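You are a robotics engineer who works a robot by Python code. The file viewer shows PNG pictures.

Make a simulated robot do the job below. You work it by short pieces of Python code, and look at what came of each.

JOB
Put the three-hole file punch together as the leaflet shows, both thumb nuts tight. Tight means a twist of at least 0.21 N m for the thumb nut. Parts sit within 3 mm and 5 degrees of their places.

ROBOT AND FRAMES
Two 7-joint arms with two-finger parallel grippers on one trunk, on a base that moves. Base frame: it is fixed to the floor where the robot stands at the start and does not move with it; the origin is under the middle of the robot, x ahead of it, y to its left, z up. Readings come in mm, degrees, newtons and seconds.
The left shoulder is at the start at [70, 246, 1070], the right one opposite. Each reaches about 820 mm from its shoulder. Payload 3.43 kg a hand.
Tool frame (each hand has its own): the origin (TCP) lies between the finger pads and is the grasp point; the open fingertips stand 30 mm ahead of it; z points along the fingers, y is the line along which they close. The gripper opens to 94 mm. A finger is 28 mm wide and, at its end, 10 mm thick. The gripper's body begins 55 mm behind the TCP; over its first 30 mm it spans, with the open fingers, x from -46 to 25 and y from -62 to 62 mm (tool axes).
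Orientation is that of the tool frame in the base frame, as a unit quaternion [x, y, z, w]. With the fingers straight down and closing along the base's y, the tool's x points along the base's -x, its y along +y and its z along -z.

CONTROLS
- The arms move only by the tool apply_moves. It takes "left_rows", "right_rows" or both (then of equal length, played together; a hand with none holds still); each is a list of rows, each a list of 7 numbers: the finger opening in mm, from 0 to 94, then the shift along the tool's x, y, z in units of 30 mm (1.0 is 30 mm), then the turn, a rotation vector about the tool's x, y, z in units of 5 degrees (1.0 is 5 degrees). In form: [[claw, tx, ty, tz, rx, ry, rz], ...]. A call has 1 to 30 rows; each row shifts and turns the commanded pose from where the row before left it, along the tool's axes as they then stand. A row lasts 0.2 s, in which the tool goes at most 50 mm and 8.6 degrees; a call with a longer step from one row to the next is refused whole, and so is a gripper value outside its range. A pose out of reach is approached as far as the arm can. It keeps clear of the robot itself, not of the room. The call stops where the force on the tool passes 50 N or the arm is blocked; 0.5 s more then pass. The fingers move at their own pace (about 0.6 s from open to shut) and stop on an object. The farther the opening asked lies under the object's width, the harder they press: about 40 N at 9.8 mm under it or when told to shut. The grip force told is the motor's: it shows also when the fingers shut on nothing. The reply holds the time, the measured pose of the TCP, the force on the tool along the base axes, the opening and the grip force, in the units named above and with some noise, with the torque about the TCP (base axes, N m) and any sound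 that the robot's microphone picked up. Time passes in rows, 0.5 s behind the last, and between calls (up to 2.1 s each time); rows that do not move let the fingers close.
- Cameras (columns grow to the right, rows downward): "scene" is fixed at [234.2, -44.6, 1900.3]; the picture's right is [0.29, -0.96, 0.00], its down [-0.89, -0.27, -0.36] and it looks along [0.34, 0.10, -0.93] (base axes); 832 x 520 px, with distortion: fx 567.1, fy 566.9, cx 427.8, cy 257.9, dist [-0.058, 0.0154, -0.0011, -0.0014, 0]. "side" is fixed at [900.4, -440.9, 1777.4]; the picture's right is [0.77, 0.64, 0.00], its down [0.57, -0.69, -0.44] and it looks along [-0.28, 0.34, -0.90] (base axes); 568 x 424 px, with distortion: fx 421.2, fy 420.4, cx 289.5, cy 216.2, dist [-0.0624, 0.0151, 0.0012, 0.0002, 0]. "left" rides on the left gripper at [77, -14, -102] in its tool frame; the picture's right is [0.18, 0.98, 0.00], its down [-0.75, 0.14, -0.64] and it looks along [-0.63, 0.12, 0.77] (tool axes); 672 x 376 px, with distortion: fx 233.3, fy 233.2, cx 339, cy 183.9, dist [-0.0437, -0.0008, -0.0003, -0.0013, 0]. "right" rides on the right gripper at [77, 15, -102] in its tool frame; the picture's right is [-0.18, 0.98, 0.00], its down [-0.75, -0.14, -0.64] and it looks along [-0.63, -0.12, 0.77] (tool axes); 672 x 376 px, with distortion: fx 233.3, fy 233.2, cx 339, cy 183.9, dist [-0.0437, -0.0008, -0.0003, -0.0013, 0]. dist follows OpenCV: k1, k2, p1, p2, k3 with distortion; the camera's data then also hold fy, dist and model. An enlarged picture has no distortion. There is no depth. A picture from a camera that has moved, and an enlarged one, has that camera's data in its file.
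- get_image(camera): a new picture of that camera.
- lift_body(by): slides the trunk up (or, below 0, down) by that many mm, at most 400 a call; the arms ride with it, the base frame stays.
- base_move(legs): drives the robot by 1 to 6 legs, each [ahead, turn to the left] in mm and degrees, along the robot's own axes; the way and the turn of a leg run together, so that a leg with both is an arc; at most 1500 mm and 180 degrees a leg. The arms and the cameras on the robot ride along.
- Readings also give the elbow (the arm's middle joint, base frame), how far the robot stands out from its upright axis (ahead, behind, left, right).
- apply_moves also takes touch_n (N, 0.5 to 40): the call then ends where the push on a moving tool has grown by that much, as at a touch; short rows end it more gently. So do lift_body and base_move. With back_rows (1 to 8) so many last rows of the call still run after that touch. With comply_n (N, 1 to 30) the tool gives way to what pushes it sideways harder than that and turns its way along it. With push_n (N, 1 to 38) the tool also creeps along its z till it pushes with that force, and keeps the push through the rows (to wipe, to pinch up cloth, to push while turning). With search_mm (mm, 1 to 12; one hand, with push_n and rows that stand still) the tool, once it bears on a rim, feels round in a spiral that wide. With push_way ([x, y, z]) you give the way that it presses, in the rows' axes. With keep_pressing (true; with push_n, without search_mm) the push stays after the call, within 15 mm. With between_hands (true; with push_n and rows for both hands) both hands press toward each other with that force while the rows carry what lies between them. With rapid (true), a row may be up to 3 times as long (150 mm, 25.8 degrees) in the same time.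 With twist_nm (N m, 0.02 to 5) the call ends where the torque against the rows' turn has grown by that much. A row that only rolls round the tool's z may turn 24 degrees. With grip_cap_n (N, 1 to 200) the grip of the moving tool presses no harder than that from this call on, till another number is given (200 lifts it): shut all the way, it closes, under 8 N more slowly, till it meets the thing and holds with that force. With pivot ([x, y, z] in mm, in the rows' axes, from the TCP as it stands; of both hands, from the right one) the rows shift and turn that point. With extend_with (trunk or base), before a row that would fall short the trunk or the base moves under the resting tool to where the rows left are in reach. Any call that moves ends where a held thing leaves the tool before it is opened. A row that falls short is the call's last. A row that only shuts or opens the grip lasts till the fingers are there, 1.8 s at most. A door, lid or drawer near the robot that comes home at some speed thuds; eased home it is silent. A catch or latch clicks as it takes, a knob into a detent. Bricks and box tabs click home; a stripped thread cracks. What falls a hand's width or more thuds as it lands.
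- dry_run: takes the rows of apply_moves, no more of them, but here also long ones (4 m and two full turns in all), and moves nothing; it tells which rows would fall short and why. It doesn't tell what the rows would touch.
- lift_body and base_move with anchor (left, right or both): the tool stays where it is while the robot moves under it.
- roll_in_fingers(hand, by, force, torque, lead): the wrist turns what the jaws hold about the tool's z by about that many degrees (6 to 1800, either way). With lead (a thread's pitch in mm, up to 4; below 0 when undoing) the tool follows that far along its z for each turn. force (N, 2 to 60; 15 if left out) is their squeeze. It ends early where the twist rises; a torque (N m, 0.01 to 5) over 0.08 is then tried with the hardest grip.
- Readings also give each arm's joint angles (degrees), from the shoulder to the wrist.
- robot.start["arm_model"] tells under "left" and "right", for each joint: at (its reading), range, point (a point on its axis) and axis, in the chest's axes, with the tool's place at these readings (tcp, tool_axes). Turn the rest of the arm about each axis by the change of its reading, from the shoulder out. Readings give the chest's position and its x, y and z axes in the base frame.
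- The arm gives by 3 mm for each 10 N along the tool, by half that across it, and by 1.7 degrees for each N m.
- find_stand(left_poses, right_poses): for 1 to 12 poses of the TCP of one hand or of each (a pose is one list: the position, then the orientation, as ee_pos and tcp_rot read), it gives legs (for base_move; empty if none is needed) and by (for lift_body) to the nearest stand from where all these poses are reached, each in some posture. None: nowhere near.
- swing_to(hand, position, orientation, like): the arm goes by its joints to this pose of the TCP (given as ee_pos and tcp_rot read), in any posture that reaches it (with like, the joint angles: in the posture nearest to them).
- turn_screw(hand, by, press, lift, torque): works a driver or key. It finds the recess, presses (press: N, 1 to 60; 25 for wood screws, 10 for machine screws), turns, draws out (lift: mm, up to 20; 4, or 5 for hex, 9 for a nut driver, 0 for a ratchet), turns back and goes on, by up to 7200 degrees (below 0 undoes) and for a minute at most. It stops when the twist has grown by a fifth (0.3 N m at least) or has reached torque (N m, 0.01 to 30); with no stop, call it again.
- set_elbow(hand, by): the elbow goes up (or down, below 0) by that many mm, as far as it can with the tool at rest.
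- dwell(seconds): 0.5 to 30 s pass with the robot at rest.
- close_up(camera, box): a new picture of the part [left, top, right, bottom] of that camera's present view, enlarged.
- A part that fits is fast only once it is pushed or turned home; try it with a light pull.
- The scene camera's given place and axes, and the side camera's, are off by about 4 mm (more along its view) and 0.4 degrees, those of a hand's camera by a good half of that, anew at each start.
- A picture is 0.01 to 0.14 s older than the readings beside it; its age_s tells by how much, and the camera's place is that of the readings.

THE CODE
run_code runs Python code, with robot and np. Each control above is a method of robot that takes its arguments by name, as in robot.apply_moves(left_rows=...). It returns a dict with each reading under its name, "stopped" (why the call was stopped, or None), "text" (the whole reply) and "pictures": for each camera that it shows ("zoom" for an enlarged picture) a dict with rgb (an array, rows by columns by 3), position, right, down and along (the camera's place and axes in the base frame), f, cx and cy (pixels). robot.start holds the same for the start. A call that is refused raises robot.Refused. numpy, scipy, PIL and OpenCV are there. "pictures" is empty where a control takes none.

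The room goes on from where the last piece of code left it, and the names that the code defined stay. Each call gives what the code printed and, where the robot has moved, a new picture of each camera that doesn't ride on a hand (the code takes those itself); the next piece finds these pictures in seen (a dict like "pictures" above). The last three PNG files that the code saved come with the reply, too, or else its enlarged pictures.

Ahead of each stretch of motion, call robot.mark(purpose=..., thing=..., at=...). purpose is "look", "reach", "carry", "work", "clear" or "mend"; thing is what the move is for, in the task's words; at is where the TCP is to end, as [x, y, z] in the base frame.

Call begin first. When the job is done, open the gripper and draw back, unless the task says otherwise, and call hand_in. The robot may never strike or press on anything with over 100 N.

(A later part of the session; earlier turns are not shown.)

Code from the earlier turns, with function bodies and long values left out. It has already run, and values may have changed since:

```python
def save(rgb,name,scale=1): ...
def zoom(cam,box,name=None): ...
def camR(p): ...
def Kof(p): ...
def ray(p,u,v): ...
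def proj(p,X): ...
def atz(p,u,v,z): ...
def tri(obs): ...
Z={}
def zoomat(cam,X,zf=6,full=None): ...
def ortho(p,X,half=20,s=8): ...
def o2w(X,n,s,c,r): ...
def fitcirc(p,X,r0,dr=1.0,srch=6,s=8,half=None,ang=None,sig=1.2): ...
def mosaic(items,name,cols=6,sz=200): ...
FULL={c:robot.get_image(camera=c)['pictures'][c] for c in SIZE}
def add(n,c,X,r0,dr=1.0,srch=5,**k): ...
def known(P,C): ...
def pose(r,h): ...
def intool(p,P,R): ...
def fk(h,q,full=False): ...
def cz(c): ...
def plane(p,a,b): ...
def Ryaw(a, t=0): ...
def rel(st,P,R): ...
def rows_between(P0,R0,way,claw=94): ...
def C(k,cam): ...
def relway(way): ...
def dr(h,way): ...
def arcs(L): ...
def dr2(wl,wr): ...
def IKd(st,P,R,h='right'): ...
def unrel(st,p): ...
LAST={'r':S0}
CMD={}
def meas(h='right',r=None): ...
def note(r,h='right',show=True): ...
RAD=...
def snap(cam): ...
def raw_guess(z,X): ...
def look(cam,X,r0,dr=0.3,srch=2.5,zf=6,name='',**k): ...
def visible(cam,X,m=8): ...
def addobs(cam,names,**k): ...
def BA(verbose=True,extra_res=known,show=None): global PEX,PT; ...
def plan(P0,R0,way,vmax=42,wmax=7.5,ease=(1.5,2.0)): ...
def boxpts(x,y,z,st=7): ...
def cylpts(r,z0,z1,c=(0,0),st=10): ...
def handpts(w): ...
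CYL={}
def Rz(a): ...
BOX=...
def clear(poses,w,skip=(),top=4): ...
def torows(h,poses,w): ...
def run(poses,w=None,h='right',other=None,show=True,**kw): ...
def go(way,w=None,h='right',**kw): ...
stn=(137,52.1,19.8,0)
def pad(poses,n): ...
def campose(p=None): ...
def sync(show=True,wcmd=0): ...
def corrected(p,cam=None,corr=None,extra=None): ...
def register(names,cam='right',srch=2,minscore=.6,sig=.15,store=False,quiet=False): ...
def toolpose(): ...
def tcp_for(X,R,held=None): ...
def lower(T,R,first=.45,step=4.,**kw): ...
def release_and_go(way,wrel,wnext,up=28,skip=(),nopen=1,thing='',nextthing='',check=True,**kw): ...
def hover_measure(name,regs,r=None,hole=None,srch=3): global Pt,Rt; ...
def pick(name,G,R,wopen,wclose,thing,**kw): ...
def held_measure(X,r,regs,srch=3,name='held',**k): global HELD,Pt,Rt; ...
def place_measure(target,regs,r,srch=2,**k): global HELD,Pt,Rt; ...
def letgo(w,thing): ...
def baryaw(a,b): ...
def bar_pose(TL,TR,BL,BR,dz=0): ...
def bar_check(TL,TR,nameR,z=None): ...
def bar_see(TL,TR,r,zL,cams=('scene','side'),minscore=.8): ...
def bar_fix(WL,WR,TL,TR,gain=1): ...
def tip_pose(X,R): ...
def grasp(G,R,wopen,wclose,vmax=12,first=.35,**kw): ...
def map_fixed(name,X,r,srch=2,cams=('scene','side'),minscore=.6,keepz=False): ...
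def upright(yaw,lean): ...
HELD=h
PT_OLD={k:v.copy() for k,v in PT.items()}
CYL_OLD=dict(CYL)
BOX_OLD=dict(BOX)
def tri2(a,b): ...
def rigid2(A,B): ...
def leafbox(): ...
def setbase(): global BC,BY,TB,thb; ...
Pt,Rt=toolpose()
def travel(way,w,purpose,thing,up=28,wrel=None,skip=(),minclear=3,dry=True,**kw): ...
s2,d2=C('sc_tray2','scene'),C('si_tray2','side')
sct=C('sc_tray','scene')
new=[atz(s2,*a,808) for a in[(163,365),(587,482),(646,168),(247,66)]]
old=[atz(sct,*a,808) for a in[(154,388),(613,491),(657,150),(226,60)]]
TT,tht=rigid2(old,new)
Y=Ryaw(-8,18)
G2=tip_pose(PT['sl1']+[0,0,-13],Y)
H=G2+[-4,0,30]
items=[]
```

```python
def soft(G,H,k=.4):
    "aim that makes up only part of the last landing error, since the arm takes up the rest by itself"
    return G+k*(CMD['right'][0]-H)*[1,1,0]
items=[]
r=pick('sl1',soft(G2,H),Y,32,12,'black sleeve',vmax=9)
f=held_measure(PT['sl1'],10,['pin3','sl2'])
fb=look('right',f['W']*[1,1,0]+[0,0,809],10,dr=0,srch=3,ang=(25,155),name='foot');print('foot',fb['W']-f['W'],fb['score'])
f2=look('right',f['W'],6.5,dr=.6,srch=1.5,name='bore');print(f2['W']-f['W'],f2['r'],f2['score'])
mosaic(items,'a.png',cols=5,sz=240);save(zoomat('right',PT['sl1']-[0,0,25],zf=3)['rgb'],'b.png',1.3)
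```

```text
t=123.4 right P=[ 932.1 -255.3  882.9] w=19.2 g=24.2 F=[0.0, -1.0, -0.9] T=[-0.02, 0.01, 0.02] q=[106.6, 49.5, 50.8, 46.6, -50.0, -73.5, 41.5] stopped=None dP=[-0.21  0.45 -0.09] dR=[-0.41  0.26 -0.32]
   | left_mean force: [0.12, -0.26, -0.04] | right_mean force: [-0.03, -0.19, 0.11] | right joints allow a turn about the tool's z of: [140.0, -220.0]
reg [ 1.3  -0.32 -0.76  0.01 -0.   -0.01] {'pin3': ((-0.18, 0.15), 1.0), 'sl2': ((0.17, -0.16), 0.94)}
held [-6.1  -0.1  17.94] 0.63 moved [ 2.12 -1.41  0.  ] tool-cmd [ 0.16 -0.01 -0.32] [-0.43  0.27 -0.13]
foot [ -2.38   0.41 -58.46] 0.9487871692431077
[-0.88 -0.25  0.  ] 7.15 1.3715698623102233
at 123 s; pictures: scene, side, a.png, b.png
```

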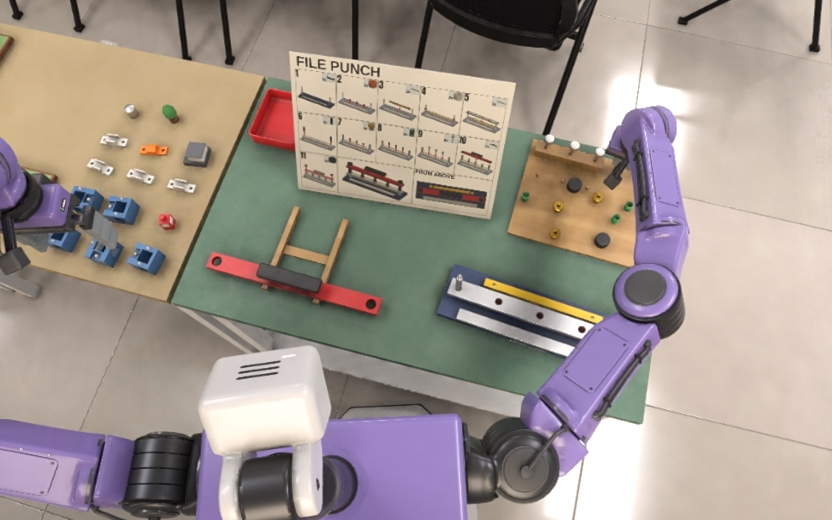

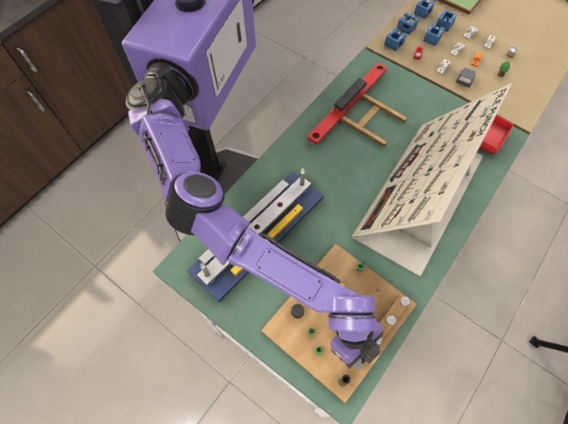

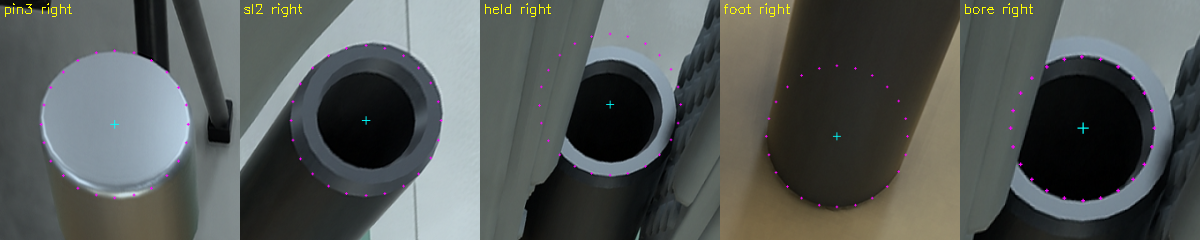

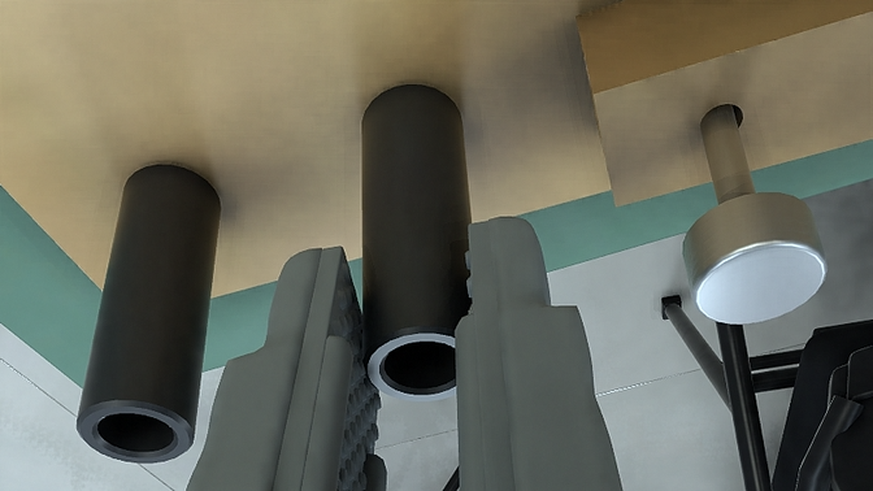

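```python
def sleeve_in_hand(Xtop):
    ft=look('right',Xtop,7.35,dr=0,srch=2.5,name='top');fb=look('right',ft['W']-[0,0,59.3],10,dr=0,srch=3,ang=ANG,name='foot')
    print('top',ft['W'],round(ft['score'],2),'foot-top',fb['W']-ft['W'],round(fb['score'],2));return ft['W'],fb['W']
def arc(yaw): return (25-yaw,155-yaw)
ANG=arc(-8);items=[]
Wt,Wb=sleeve_in_hand(np.array([941.3,-257.3,868.4]))
TOP=Rt.inv().apply(Wt-Pt);AX=Rt.inv().apply([0,0,1.]);AX[1]=0;print(TOP,AX,Rt.inv().apply(Wt-Wb)/59.3)
del CYL['sl1'];PT['gL']=PT['recL']*[1,1,0]+[0,0,846.4]
Y=upright(5,18);Hh=tcp_for(PT['postL']+[0,0,60+16],Y,TOP);print(Hh,IKd(stn,Hh,Y))
r=travel([(Pt+[-60,20,100],Y,60),(Hh+[45,-30,20],Y,40),(Hh+[0,0,12],Y,6),(Hh,Y)],12,'carry','black sleeve',up=45,ease=(1.5,3.5))
for c in('scene','side','right'): snap(c)
for n in 'LMR': map_fixed('g'+n,PT['rec'+n]*[1,1,0]+[0,0,846.4],7.4,keepz=True);RAD['g'+n]=7.49
for n in 'LR': map_fixed('yp'+n,PT['yp'+n],3.3,keepz=True)
map_fixed('postR',PT['postR'],3,keepz=True)
register(['postL','gL','gM','ypL']);Pt,Rt=toolpose();print(Pt-CMD['right'][0],(Rt*CMD['right'][1].inv()).as_rotvec(degrees=True));CMD['right']=(Pt,Rt)
ANG=arc(5);Wt,Wb=sleeve_in_hand(Pt+Rt.apply(TOP));print('top-post',Wt-PT['postL'],'foot-post',Wb-PT['postL'],'in tool',Rt.inv().apply(Wt-Pt))
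mosaic(items,'a.png',cols=7,sz=180);save(FULL['right']['rgb'],'b.png',1.6)
```

```text
top [ 941.61 -257.21  868.4 ] 1.19 foot-top [ -0.44   0.06 -59.3 ] 0.97
[-4.45 -0.03 16.42] [-0.31  0.   -0.95] [-0.31 -0.01 -0.95]
[ 564.98    1.29 1006.21] 292.98097968872247
15 rows [('sl2', 23.6, 0), ('pin3', 23.7, 0), ('block', 37.0, 0), ('board', 56.6, 0)]
t=126.9 right P=[ 562.6    0.7 1004.3] w=19.2 g=24.6 F=[0.3, -0.7, -0.9] T=[0.02, 0.04, -0.01] q=[149.0, 56.8, 54.1, 136.6, -47.4, -95.1, 113.9] stopped=None dP=[-2.38 -0.59 -1.91] dR=[ 0.03 -0.28  0.11]
   | right joints allow a turn about the tool's z of: [70.0, -330.0]
gL [569.7  -80.36 846.4 ] d [-0.48 -0.53  0.  ] None [('scene', np.float64(1.49)), ('side', np.float64(1.23))]
gM [ 565.53 -163.23  846.4 ] d [-0.53 -0.45  0.  ] None [('scene', np.float64(1.5)), ('side', np.float64(1.21))]
gR [ 561.59 -246.06  846.4 ] d [-0.42 -0.41  0.  ] None [('scene', np.float64(1.56)), ('side', np.float64(1.29))]
ypL [605.35 -64.04 831.22] d [0.   0.19 0.  ] None [('side', np.float64(1.14))]
ypR [ 595.57 -263.83  831.07] d [0.03 0.03 0.  ] None [('side', np.float64(1.25))]
postR [ 557.96 -327.43  915.9 ] d [-0.06  0.06  0.  ] None [('side', np.float64(0.98))]
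  weak postL 0.59
reg [ 1.14  0.03 -0.26 -0.   -0.01  0.04] {'gL': ((0.0, 0.15), 1.73), 'gM': ((0.03, 0.02), 1.68), 'ypL': ((-0.03, -0.19), 1.25)}
[-1.42  0.05 -1.14] [ 0.05 -0.12  0.16]
top [572.75   2.13 990.81] 0.74 foot-top [ -0.22   0.47 -59.3 ] 1.61
top-post [-1.45  0.06 74.88] foot-post [-1.67  0.52 15.58] in tool [-4.39 -0.05 16.4 ]
at 127 s; pictures: scene, side, a.png, b.png
```

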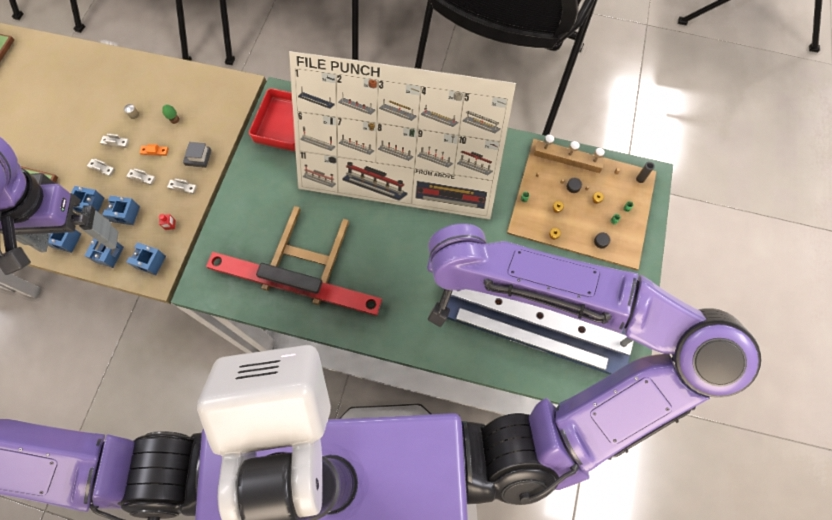

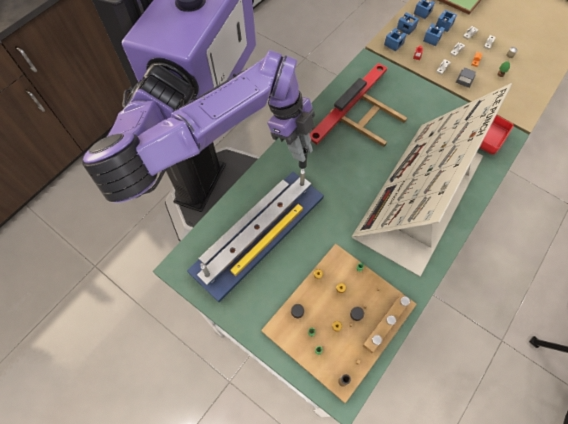

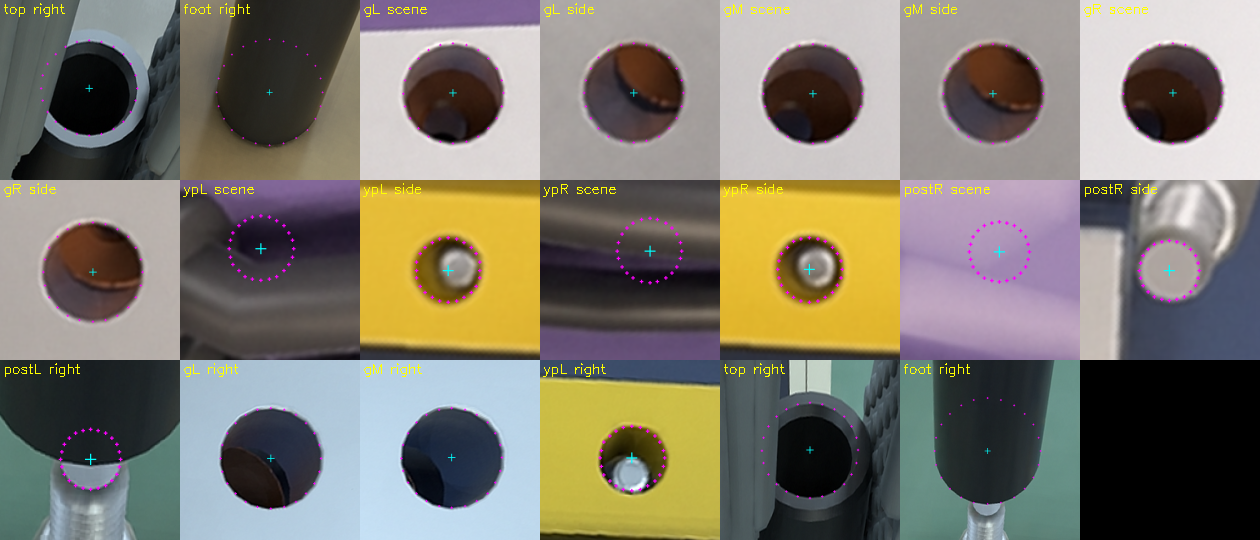

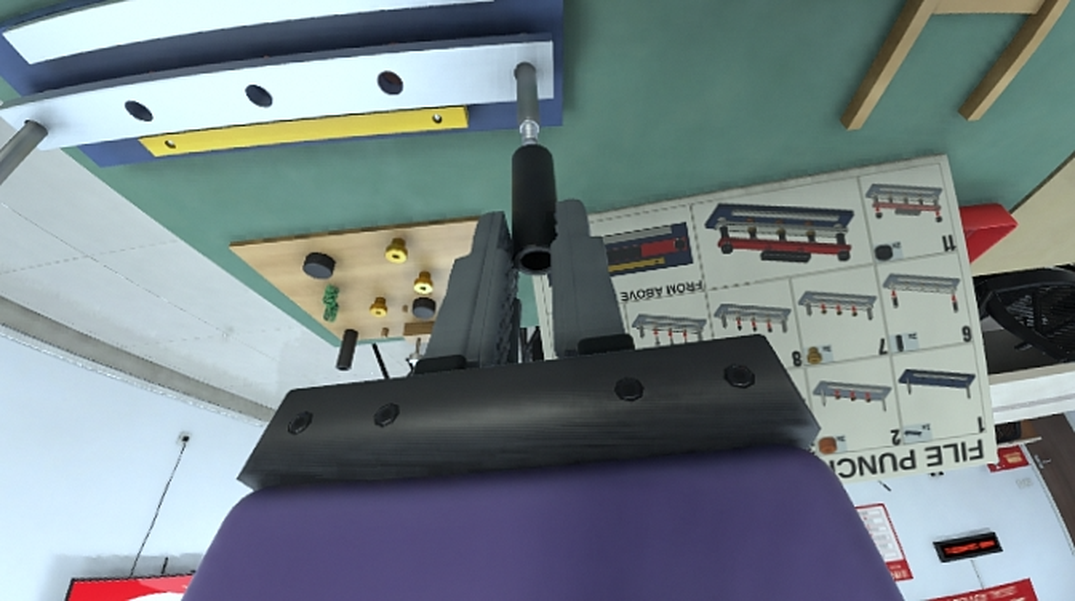

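```python
off=((Wt+Wb)/2-PT['postL'])*[1,1,0]
T=Pt-.75*off+[0,0,906.4-1.8-Wt[2]]
print(robot.dry_run(right_rows=torows('right',[(T,Y)],12))['text'])
robot.mark(purpose='carry',thing='black sleeve',at=list(map(float,T)))
r=lower(T,Y,first=.14,step=7,touch_n=9)
snap('right');items=[];register(['gL','gM','ypL']);Pt,Rt=toolpose();print('sleeve top',Pt+Rt.apply(TOP)-PT['postL'])
save(FULL['right']['rgb'],'b.png',1.6)
```

```text
every row is in reach
t=130.9 right P=[562.9   3.1 920.4] w=19.2 g=24.1 F=[0.3, 0.3, 2.8] T=[-0.08, -0.06, -0.01] q=[139.0, 55.9, 47.7, 140.7, -67.0, -85.2, 117.6] stopped=None dP=[-1.83  1.97  1.55] dR=[-0.08 -0.42  0.09]
   | right joints allow a turn about the tool's z of: [80.0, -300.0]
reg [ 0.25 -0.61  0.65 -0.03 -0.    0.  ] {'gL': ((-0.04, 0.12), 1.54), 'gM': ((-0.01, 0.02), 1.42), 'ypL': ((0.02, -0.1), 1.1)}
sleeve top [-0.57  0.58 -9.05]
at 131 s; pictures: scene, side, b.png
```

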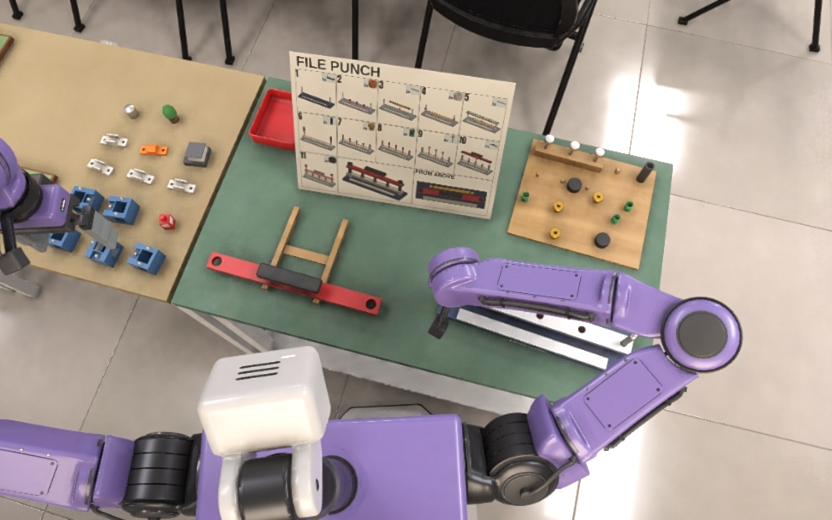

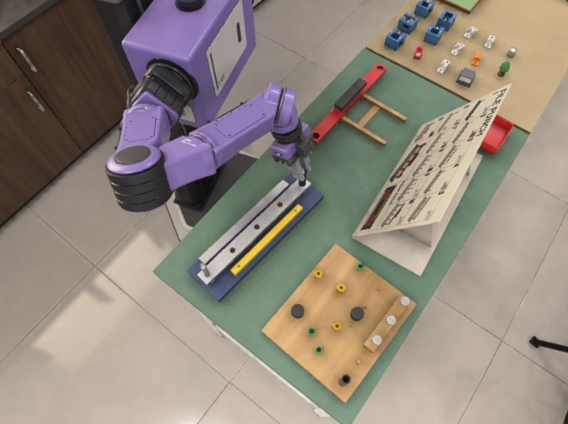

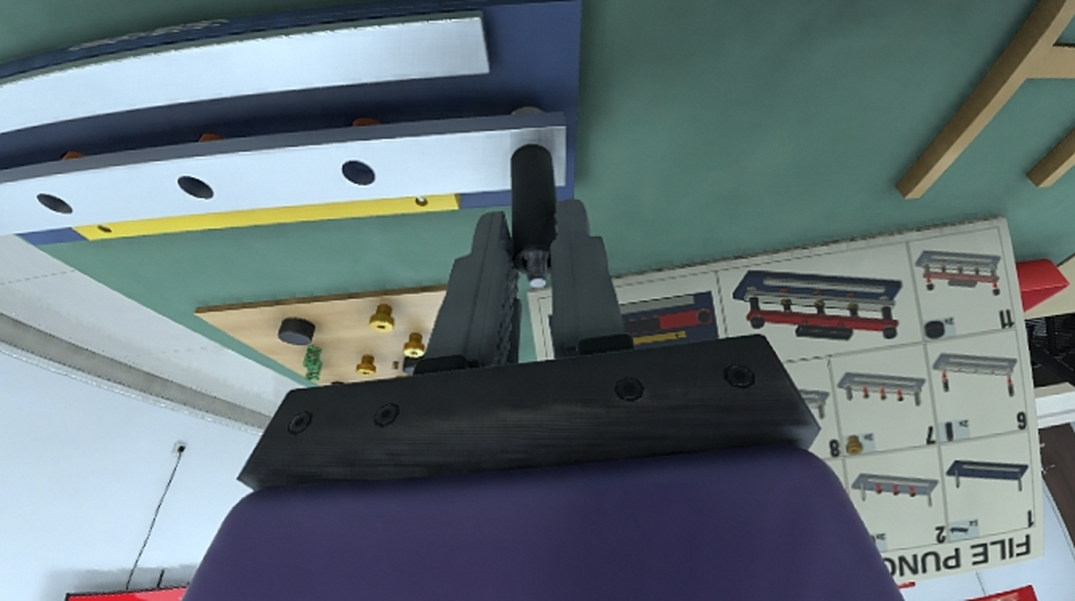

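```python
CMD['right']=(Pt-[0,0,1],Rt);letgo(34,'black sleeve');CYL['slL']=(PT['postL']*[1,1,0]+[0,0,906.9],10)
Y=Ryaw(-13,21);G2=tip_pose(PT['sl2']+[0,0,-13],Y);H=G2+[-4,0,30]
r=travel([(np.array([630,-60,975]),Ryaw(1,18.5),50),(H+[-30,14,24],Y,25),(H+[0,0,9],Y,5),(H,Y)],32,'reach','second black sleeve',up=48,wrel=34,ease=(1.5,3))
items=[];f=hover_measure('sl2',['sl2','pin3','pin2','pin1'])
mosaic(items,'a.png',cols=7,sz=180);save(FULL['right']['rgb'],'b.png',1.6)
```

```text
t=131.2 right P=[564.3   1.8 919.4] w=34.1 g=0.0 F=[0.6, 1.0, -0.7] T=[0.01, 0.0, -0.05] q=[138.9, 55.7, 47.7, 140.5, -66.7, -85.1, 117.4] stopped=None dP=[-0.   -0.05 -0.69] dR=[-0.24  0.38  0.04]
   | left_mean force: [0.33, 0.02, 0.12] | right_mean force: [0.25, 0.27, 1.57] | right joints allow a turn about the tool's z of: [80.0, -300.0]
15 rows [('slL', 6.4, 0), ('postL', 10.3, 0), ('sl2', 16.7, 14), ('plate', 54.8, 0), ('slL', 67.4, 3), ('postL', 67.5, 3)]
t=134.7 right P=[ 925.  -309.9  911.5] w=32.1 g=0.2 F=[0.5, 0.2, -0.7] T=[0.03, 0.01, -0.01] q=[113.5, 55.5, 46.5, 49.9, -52.2, -72.9, 42.9] stopped=None dP=[-1.71 -1.56 -0.96] dR=[0.01 0.48 0.03]
   | right joints allow a turn about the tool's z of: [160.0, -220.0]
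reg [ 0.7  -0.53 -0.72 -0.02  0.   -0.03] {'sl2': ((-0.01, -0.03), 0.99), 'pin3': ((0.18, -0.01), 1.06), 'pin2': ((-0.21, 0.02), 0.91)}
sl2 d [0.03 0.   0.  ] 0.96 tool [ 924.84 -310.83  910.21] cmd [ 926.71 -308.34  912.46]
at 135 s; pictures: scene, side, a.png, b.png
```

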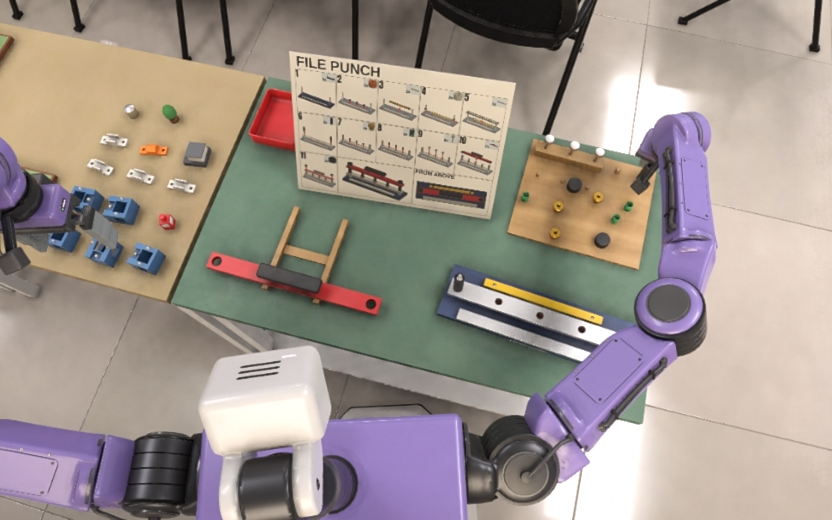

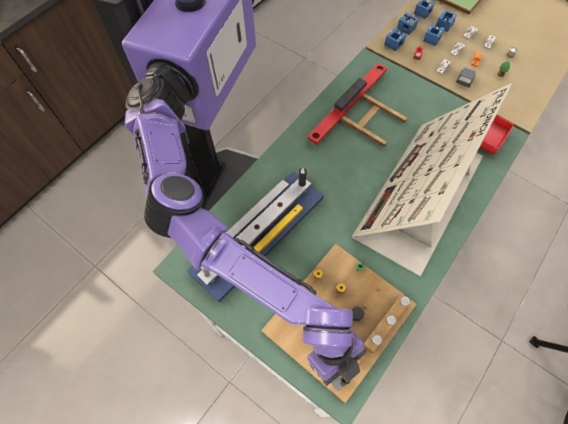

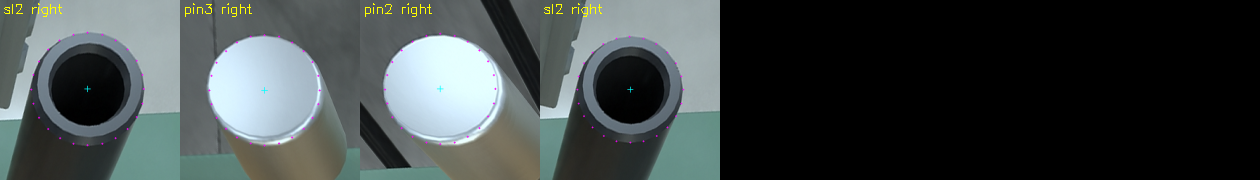

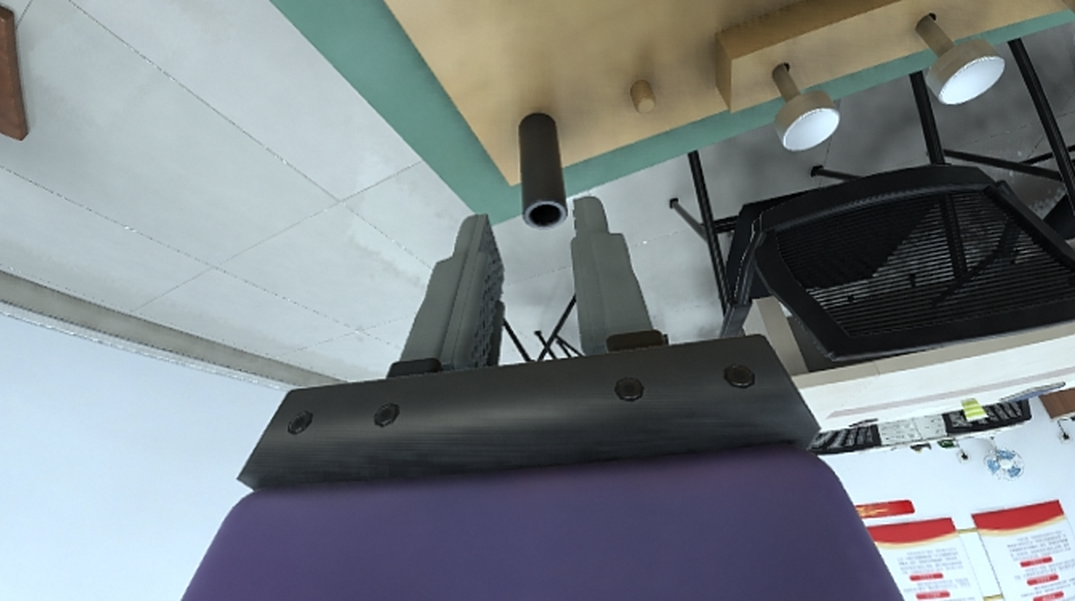

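```python
CYL['peg4']=(PT['sl1']*[1,1,0]+[0,0,820],5);CYL['peg5']=(PT['sl2']*[1,1,0]+[0,0,820],5)
items=[]
r=pick('sl2',soft(G2,H),Y,32,12,'second black sleeve',vmax=9)
snap('right');register(['pin3','pin2','pin1'],sig=.25);Pt,Rt=toolpose();CMD['right']=(Pt,Rt)
ANG=arc(-13);Wt,Wb=sleeve_in_hand(PT['sl2']*[1,1,0]+[0,0,868.4])
TOP=Rt.inv().apply(Wt-Pt);AX=Rt.inv().apply([0,0,1.]);AX[1]=0;print(TOP,AX,Rt.inv().apply(Wt-Wb)/59.3)
assert 18<r['right_width']<21 and abs(TOP[1])<1
del CYL['sl2']
Y=upright(40,21);Hh=tcp_for(PT['postR']+[0,0,60+16],Y,TOP);print(Hh,IKd(stn,Hh,Y))
r=travel([(Pt+[-60,-5,105],Ryaw(-3,21),60),(Hh+[45,0,20],Y,40),(Hh+[0,0,12],Y,6),(Hh,Y)],12,'carry','second black sleeve',up=55,ease=(1.5,3.5))
snap('right');register(['gR','gM','ypR','gL','ypL']);Pt,Rt=toolpose();print(Pt-CMD['right'][0],(Rt*CMD['right'][1].inv()).as_rotvec(degrees=True));CMD['right']=(Pt,Rt)
ANG=arc(40);Wt,Wb=sleeve_in_hand(Pt+Rt.apply(TOP));print('top-post',Wt-PT['postR'],'foot-post',Wb-PT['postR'],'in tool',Rt.inv().apply(Wt-Pt))
mosaic(items,'a.png',cols=7,sz=180);save(FULL['right']['rgb'],'b.png',1.6)
```

```text
t=136.7 right P=[ 930.8 -307.7  881. ] w=18.4 g=27.0 F=[0.5, -0.5, -0.1] T=[-0.05, -0.02, 0.01] q=[109.2, 53.9, 46.1, 47.6, -51.6, -68.1, 41.0] stopped=None dP=[ 0.84  1.63 -1.46] dR=[ 0.05 -0.11  0.05]
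   | left_mean force: [0.0, 0.03, 0.13] | right_mean force: [0.18, -0.39, 0.18] | right joints allow a turn about the tool's z of: [140.0, -210.0]
reg [-0.55 -1.3  -0.09 -0.    0.01  0.  ] {'pin3': ((-0.44, 0.02), 1.08), 'pin2': ((0.18, -0.03), 0.73)}
top [ 940.97 -311.38  868.4 ] 1.28 foot-top [ -0.28   0.12 -59.3 ] 0.94
[-5.61 -0.14 16.68] [-0.36  0.   -0.93] [-0.36 -0.   -0.93]
[ 549.26 -334.54 1005.45] 327.10958526300635
14 rows [('peg5', 43.7, 0), ('peg4', 51.6, 0), ('board', 55.3, 0), ('postR', 57.5, 13)]
t=140.0 right P=[ 550.1 -334.5 1004.9] w=18.4 g=26.3 F=[-0.1, 0.2, -1.3] T=[-0.02, 0.01, 0.01] q=[130.0, 131.4, 90.3, 129.0, -27.1, -142.9, 37.0] stopped=None dP=[ 0.84  0.04 -0.55] dR=[ 0.01 -0.3   0.19]
   | right joints allow a turn about the tool's z of: [180.0, -220.0]
reg [ 1.17 -0.38  0.32  0.02 -0.02 -0.12] {'gR': ((-0.02, 0.06), 1.6), 'gM': ((0.06, 0.02), 1.53), 'ypR': ((-0.03, -0.13), 1.12), 'gL': ((-0.08, 0.12), 1.35), 'ypL': ((0.03, -0.05), 1.14)}
[ 1.72  0.34 -1.07] [-0.09 -0.19  0.14]
top [ 559.65 -327.12  990.85] 1.17 foot-top [  0.06  -0.19 -59.3 ] 1.48
top-post [ 1.69  0.31 74.95] foot-post [ 1.75  0.12 15.65] in tool [-5.55 -0.13 16.65]
at 140 s; pictures: scene, side, a.png, b.png
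```

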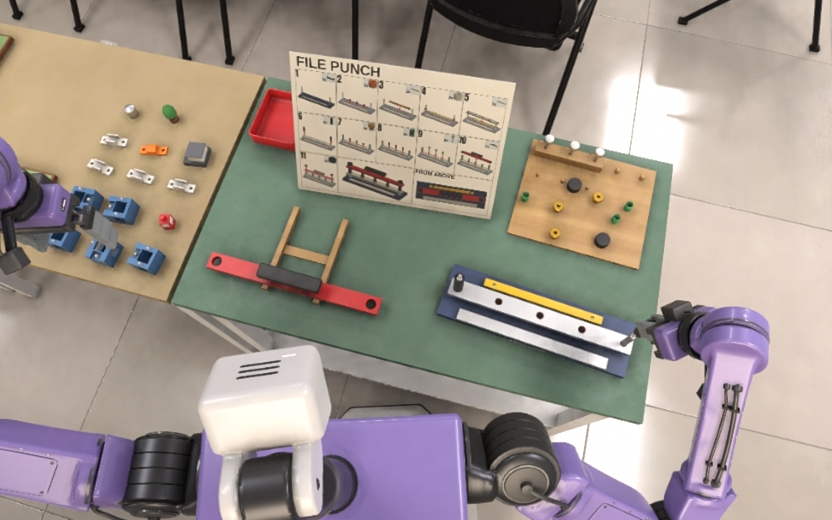

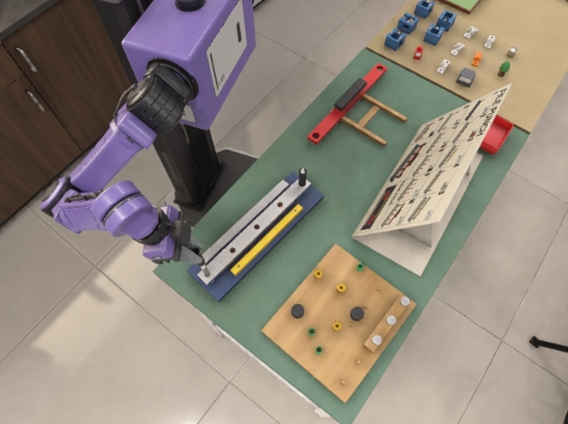

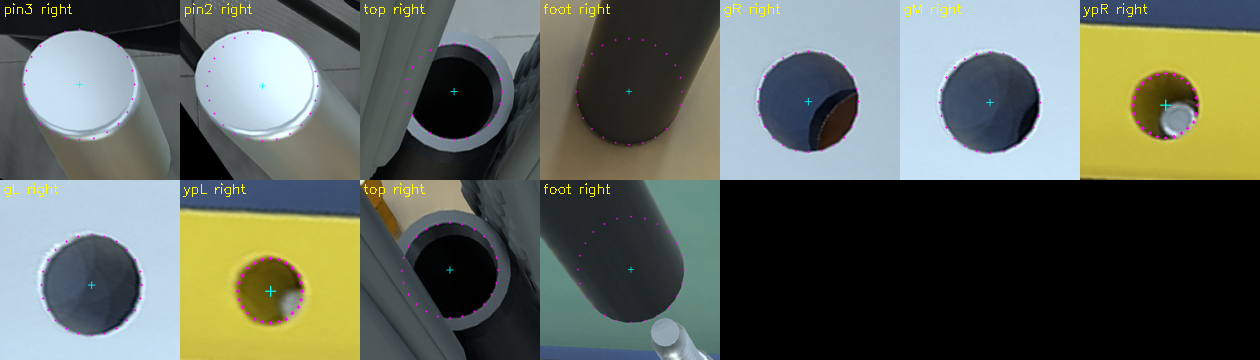

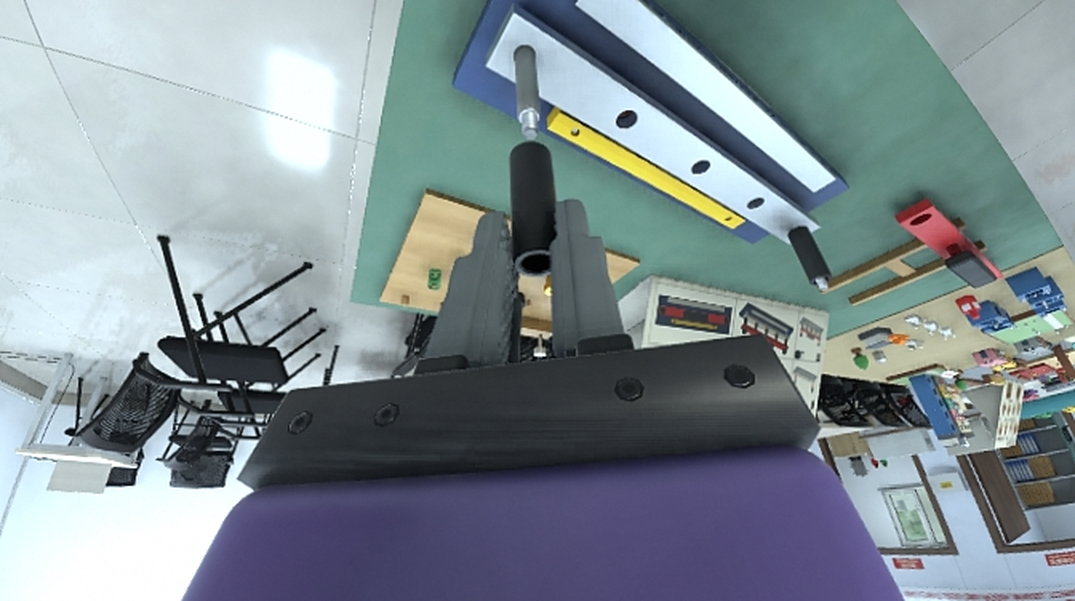

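```python
items=[];fp=look('right',PT['postR'],3,dr=0,srch=2,name='postR');print(fp['W']-PT['postR'],fp['score'])
off=((Wt+Wb)/2-PT['postR'])*[1,1,0]
T=Pt-.8*off+[0,0,906.6-1.8-Wt[2]]
t=robot.dry_run(right_rows=torows('right',[(T,Y)],12))['text'];assert t.startswith('every'),t
robot.mark(purpose='carry',thing='second black sleeve',at=list(map(float,T)))
r=lower(T,Y,first=.14,step=7,touch_n=9)
snap('right');items=[];register(['gR','gM','ypR','gL','ypL']);Pt,Rt=toolpose();print('sleeve top',Pt+Rt.apply(TOP)-PT['postR'])
save(FULL['right']['rgb'],'b.png',1.6)
for n in('bush1','bush2','bush3'):
    print(n,[(yw,clear([(PT[n]+[0,0,23.5],Ryaw(yw))],32,skip=[n,'board','table'],top=1)[0][:2]) for yw in(-20,0,20,45,70,90)])
```

```text
[0.16 0.06 0.  ] 1.0216710161433575
t=144.2 right P=[ 548.5 -332.5  919.6] w=18.4 g=26.4 F=[0.0, 0.3, 4.6] T=[0.02, -0.06, 0.01] q=[133.8, 143.3, 75.9, 132.7, -48.3, -131.8, 21.0] stopped=None dP=[-1.11  1.87  1.27] dR=[-0.2   0.01  0.05]
   | right joints allow a turn about the tool's z of: [200.0, -210.0]
  weak ypR 0.58
reg [ 0.68 -0.23 -0.11 -0.04  0.    0.02] {'gR': ((-0.06, 0.06), 1.48), 'gM': ((0.02, -0.0), 1.27), 'gL': ((-0.06, 0.04), 1.14), 'ypL': ((0.08, -0.11), 1.17)}
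sleeve top [ 0.44  0.68 -9.9 ]
bush1 [(-20, ('bush2', 31.2)), (0, ('bush2', 38.1)), (20, ('bush2', 35.9)), (45, ('bush2', 26.3)), (70, ('bush2', 21.1)), (90, ('bush2', 23.4))]
bush2 [(-20, ('bush1', 31.2)), (0, ('nut1', 35.0)), (20, ('nut1', 27.1)), (45, ('nut1', 23.7)), (70, ('bush1', 21.1)), (90, ('bush1', 23.4))]
bush3 [(-20, ('peg3', 4.8)), (0, ('peg3', 6.6)), (20, ('peg3', 12.5)), (45, ('peg3', 20.7)), (70, ('peg3', 13.9)), (90, ('peg3', 8.1))]
at 144 s; pictures: scene, side, b.png
```

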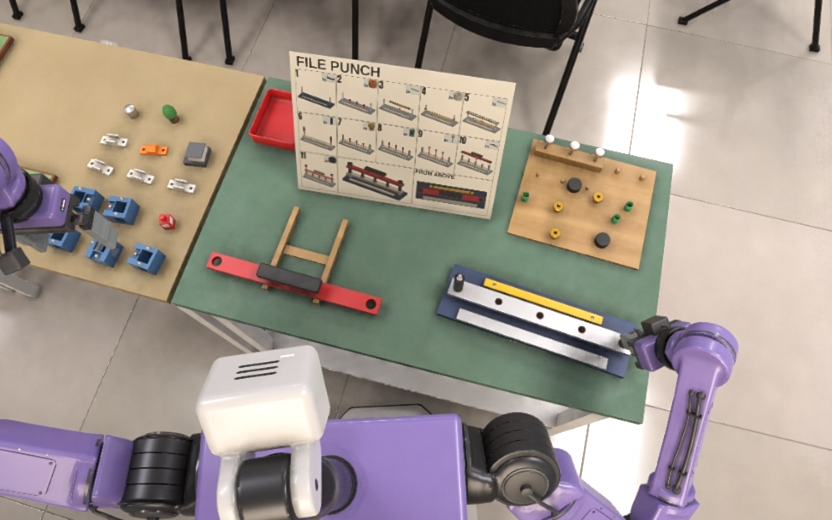

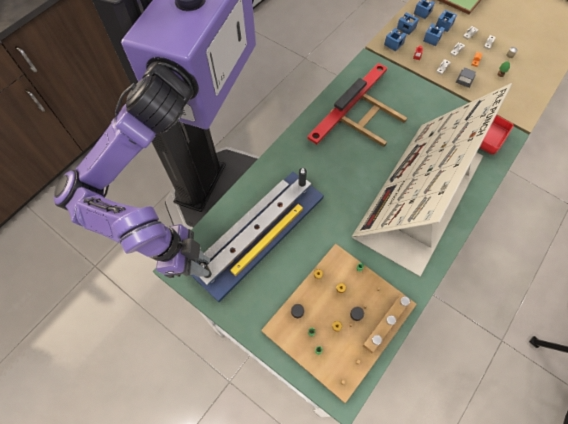

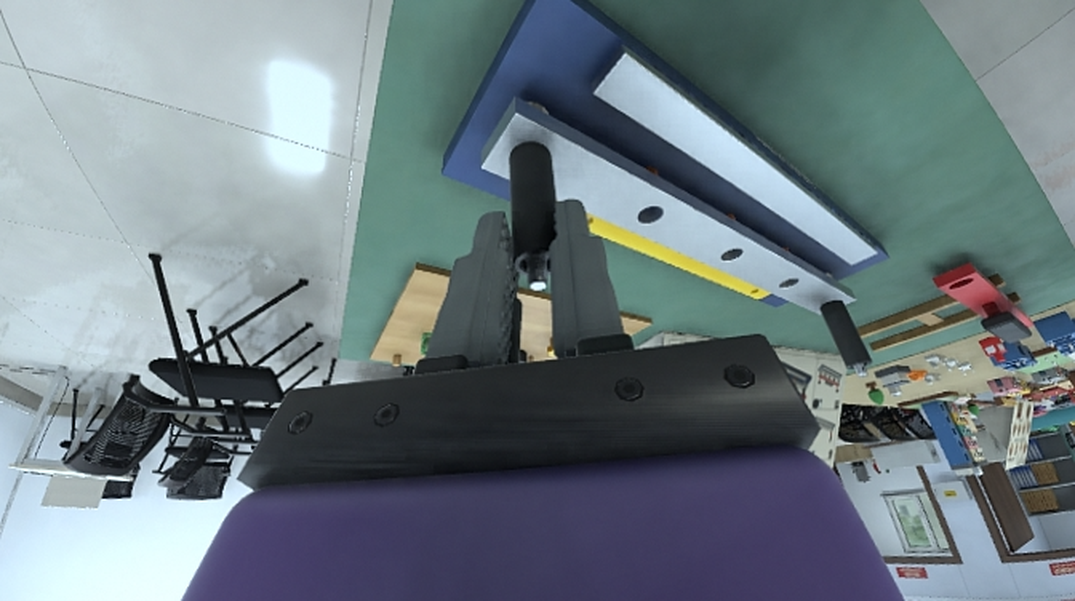

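```python
CMD['right']=(Pt-[0,0,1],Rt);letgo(34,'second black sleeve');CYL['slR']=(PT['postR']*[1,1,0]+[0,0,906.9],10)
Y=Ryaw(30);H=PT['bush3']+[0,0,48]
r=travel([(np.array([615,-312,972]),Ryaw(38,17),45),(H+[-22,-7,28],Y,22),(H+[0,0,10],Y,5),(H,Y)],32,'reach','brass bush',up=48,wrel=34,ease=(1.5,3))
items=[];f=hover_measure('bush3',['bush3','nut1','bush2','pin3','pin2'])
X=f['W']
for rr,zs in((11,(817,818,819,820,821)),(7,(808,809,810))):
    for z in zs:
        g=look('right',X*[1,1,0]+[0,0,z],rr,dr=0,srch=1.5,ang=arc(30));print(rr,z,(g['W']-X)[:2],round(g['score'],2))
mosaic(items,'a.png',cols=7,sz=180);save(zoomat('right',X-[0,0,8],zf=6)['rgb'],'b.png',1.3)
```

```text
t=145.2 right P=[ 548.8 -332.5  919.5] w=33.5 g=0.0 F=[0.5, 1.1, 0.3] T=[-0.01, -0.01, 0.02] q=[133.6, 143.1, 76.0, 132.6, -48.2, -131.8, 21.1] stopped=None dP=[-0.95  1.34  0.92] dR=[ 0.    0.15 -0.05]
   | left_mean force: [-0.06, -0.13, 0.22] | right_mean force: [0.05, -0.19, 0.29] | right joints allow a turn about the tool's z of: [200.0, -210.0]
12 rows [('slR', 6.6, 0), ('postR', 10.7, 0), ('bush3', 18.7, 11), ('nut1', 26.4, 11), ('peg3', 32.7, 11), ('plate', 52.7, 0)]
t=148.2 right P=[ 859.9 -229.1  875.2] w=32.4 g=0.0 F=[0.4, 0.1, 0.7] T=[-0.01, 0.01, -0.01] q=[107.2, 54.2, 57.4, 55.8, -41.5, -96.6, 16.5] stopped=None dP=[-0.38 -2.57 -0.71] dR=[ 0.33  0.09 -0.34]
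   | right joints allow a turn about the tool's z of: [190.0, -190.0]
  weak nut1 0.36
  weak pin3 0.1
  weak pin2 0.13
reg [-0.64 -1.78 -0.52 -0.03  0.02 -0.01] {'bush3': ((-0.08, -0.14), 0.93), 'bush2': ((-0.0, 0.01), 1.11)}
bush3 d [0.12 0.12 0.  ] 0.94 tool [ 860.35 -229.03  876.22] cmd [ 860.28 -226.53  875.91]
11 817 [1.44 0.5 ] 0.79
11 818 [1.   0.41] 0.8
11 819 [0.62 0.22] 0.81
11 820 [0.22 0.09] 0.82
11 821 [-0.22 -0.03] 0.82
7 808 [0.16 0.06] 0.75
7 809 [-0.25 -0.06] 0.74
7 810 [-0.62 -0.22] 0.76
at 148 s; pictures: scene, side, a.png, b.png
```

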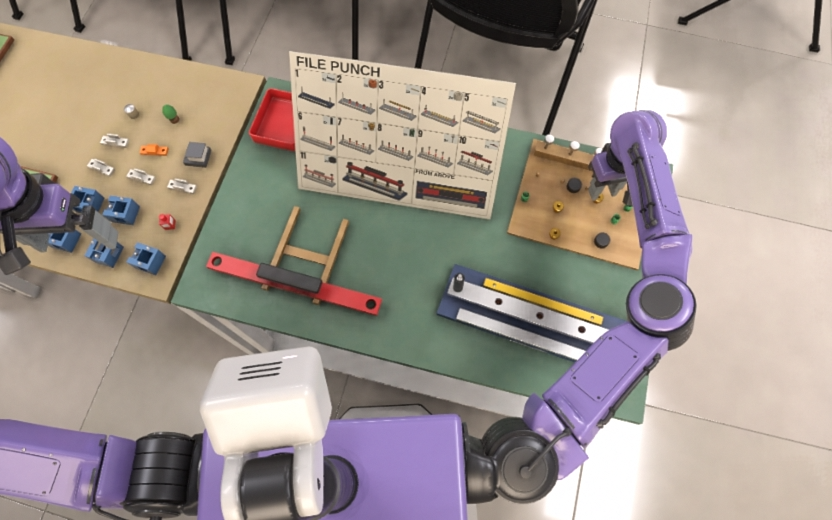

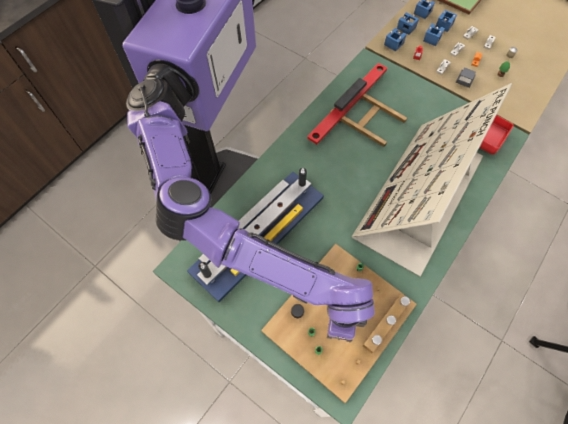

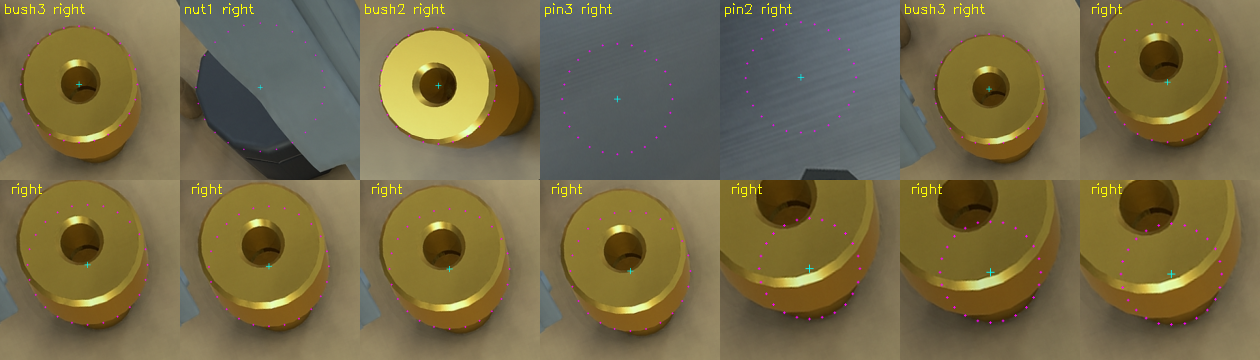

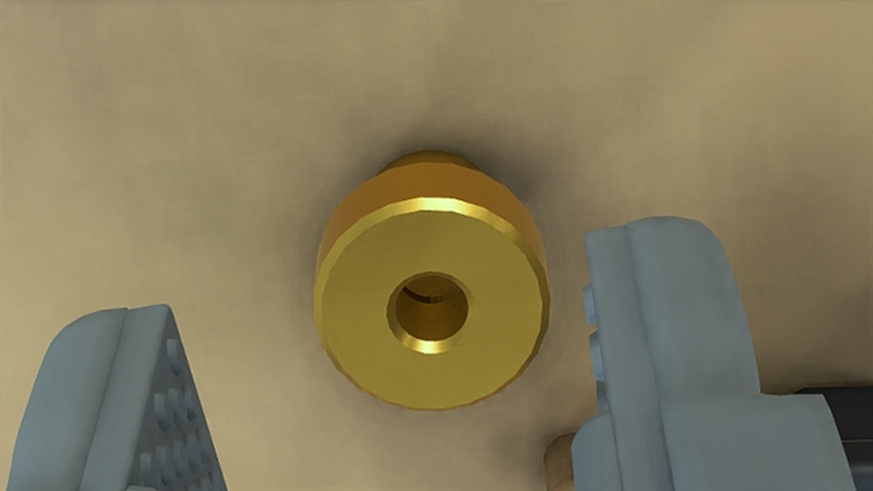

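```python
items=[]
r=pick('bush3',soft(PT['bush3']+[0,0,23.7],H),Y,32,15,'brass bush',vmax=9)
f=held_measure(PT['bush3'],3.3,['bush2','nut1','bush1'])
f2=look('right',f['W'],3.3,dr=.6,srch=1);print(f2['r'],f2['W']-f['W'])
assert 19<r['right_width']<23 and abs(HELD[1])<1
del CYL['bush3']
Y=Ryaw(10);Hh=tcp_for(PT['gR']+[0,0,19.7+8],Y)
r=travel([(np.array([Hh[0]+70,Hh[1]+5,928]),Ryaw(13),50),(Hh+[0,0,22],Y,14),(Hh+[0,0,10],Y,4),(Hh,Y)],15,'carry','brass bush',up=50,ease=(1.5,3.5))
f,h=place_measure(PT['gR'],['gM','gL','ypR','ypL'],3.3)
mosaic(items,'a.png',cols=6,sz=200);save(FULL['right']['rgb'],'b.png',1.6)
```

```text
t=150.1 right P=[ 859.7 -228.4  850.3] w=20.7 g=22.8 F=[-0.5, -0.4, 0.2] T=[-0.03, -0.01, 0.01] q=[105.0, 53.9, 56.3, 56.2, -43.0, -92.5, 15.2] stopped=None dP=[-0.61 -0.87 -1.31] dR=[-0.19 -0.17 -0.2 ]
   | left_mean force: [0.17, -0.28, 0.22] | right_mean force: [-0.03, 0.02, 0.15] | right joints allow a turn about the tool's z of: [190.0, -190.0]
  weak nut1 0.45
reg [-0.16 -0.29 -0.28 -0.01  0.    0.  ] {'bush2': ((-0.03, -0.05), 1.1)}
held [-1.42 -0.14 22.57] 0.96 moved [ 0.81 -0.94  0.  ] tool-cmd [-0.57 -0.51 -1.13] [-0.04 -0.14 -0.22]
3.3874999999999997 [0. 0. 0.]
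12 rows [('plate', 20.4, 11), ('nut1', 21.5, 0), ('peg3', 22.2, 0), ('board', 26.1, 0)]
t=153.2 right P=[ 559.6 -245.8  897.6] w=20.7 g=22.5 F=[0.2, -0.6, -0.6] T=[0.02, -0.01, 0.0] q=[128.3, 117.7, 62.8, 136.1, -44.6, -137.1, 83.1] stopped=None dP=[-0.57  0.37  0.93] dR=[-0.24  0.09  0.33]
   | right joints allow a turn about the tool's z of: [100.0, -270.0]
  weak ypR 0.33
reg [ 0.84 -0.33 -0.23 -0.01 -0.01 -0.02] {'gM': ((0.0, -0.02), 1.63), 'gL': ((-0.07, 0.11), 1.51), 'ypL': ((0.05, -0.06), 1.08)}
held [-1.33 -0.12 22.57] was [-1.42 -0.14 22.57] 1.04 offset [ 1.24  0.3  29.18] tool-cmd [1.37 0.34 1.48] [-0.12  0.09  0.18]
at 153 s; pictures: scene, side, a.png, b.png
```

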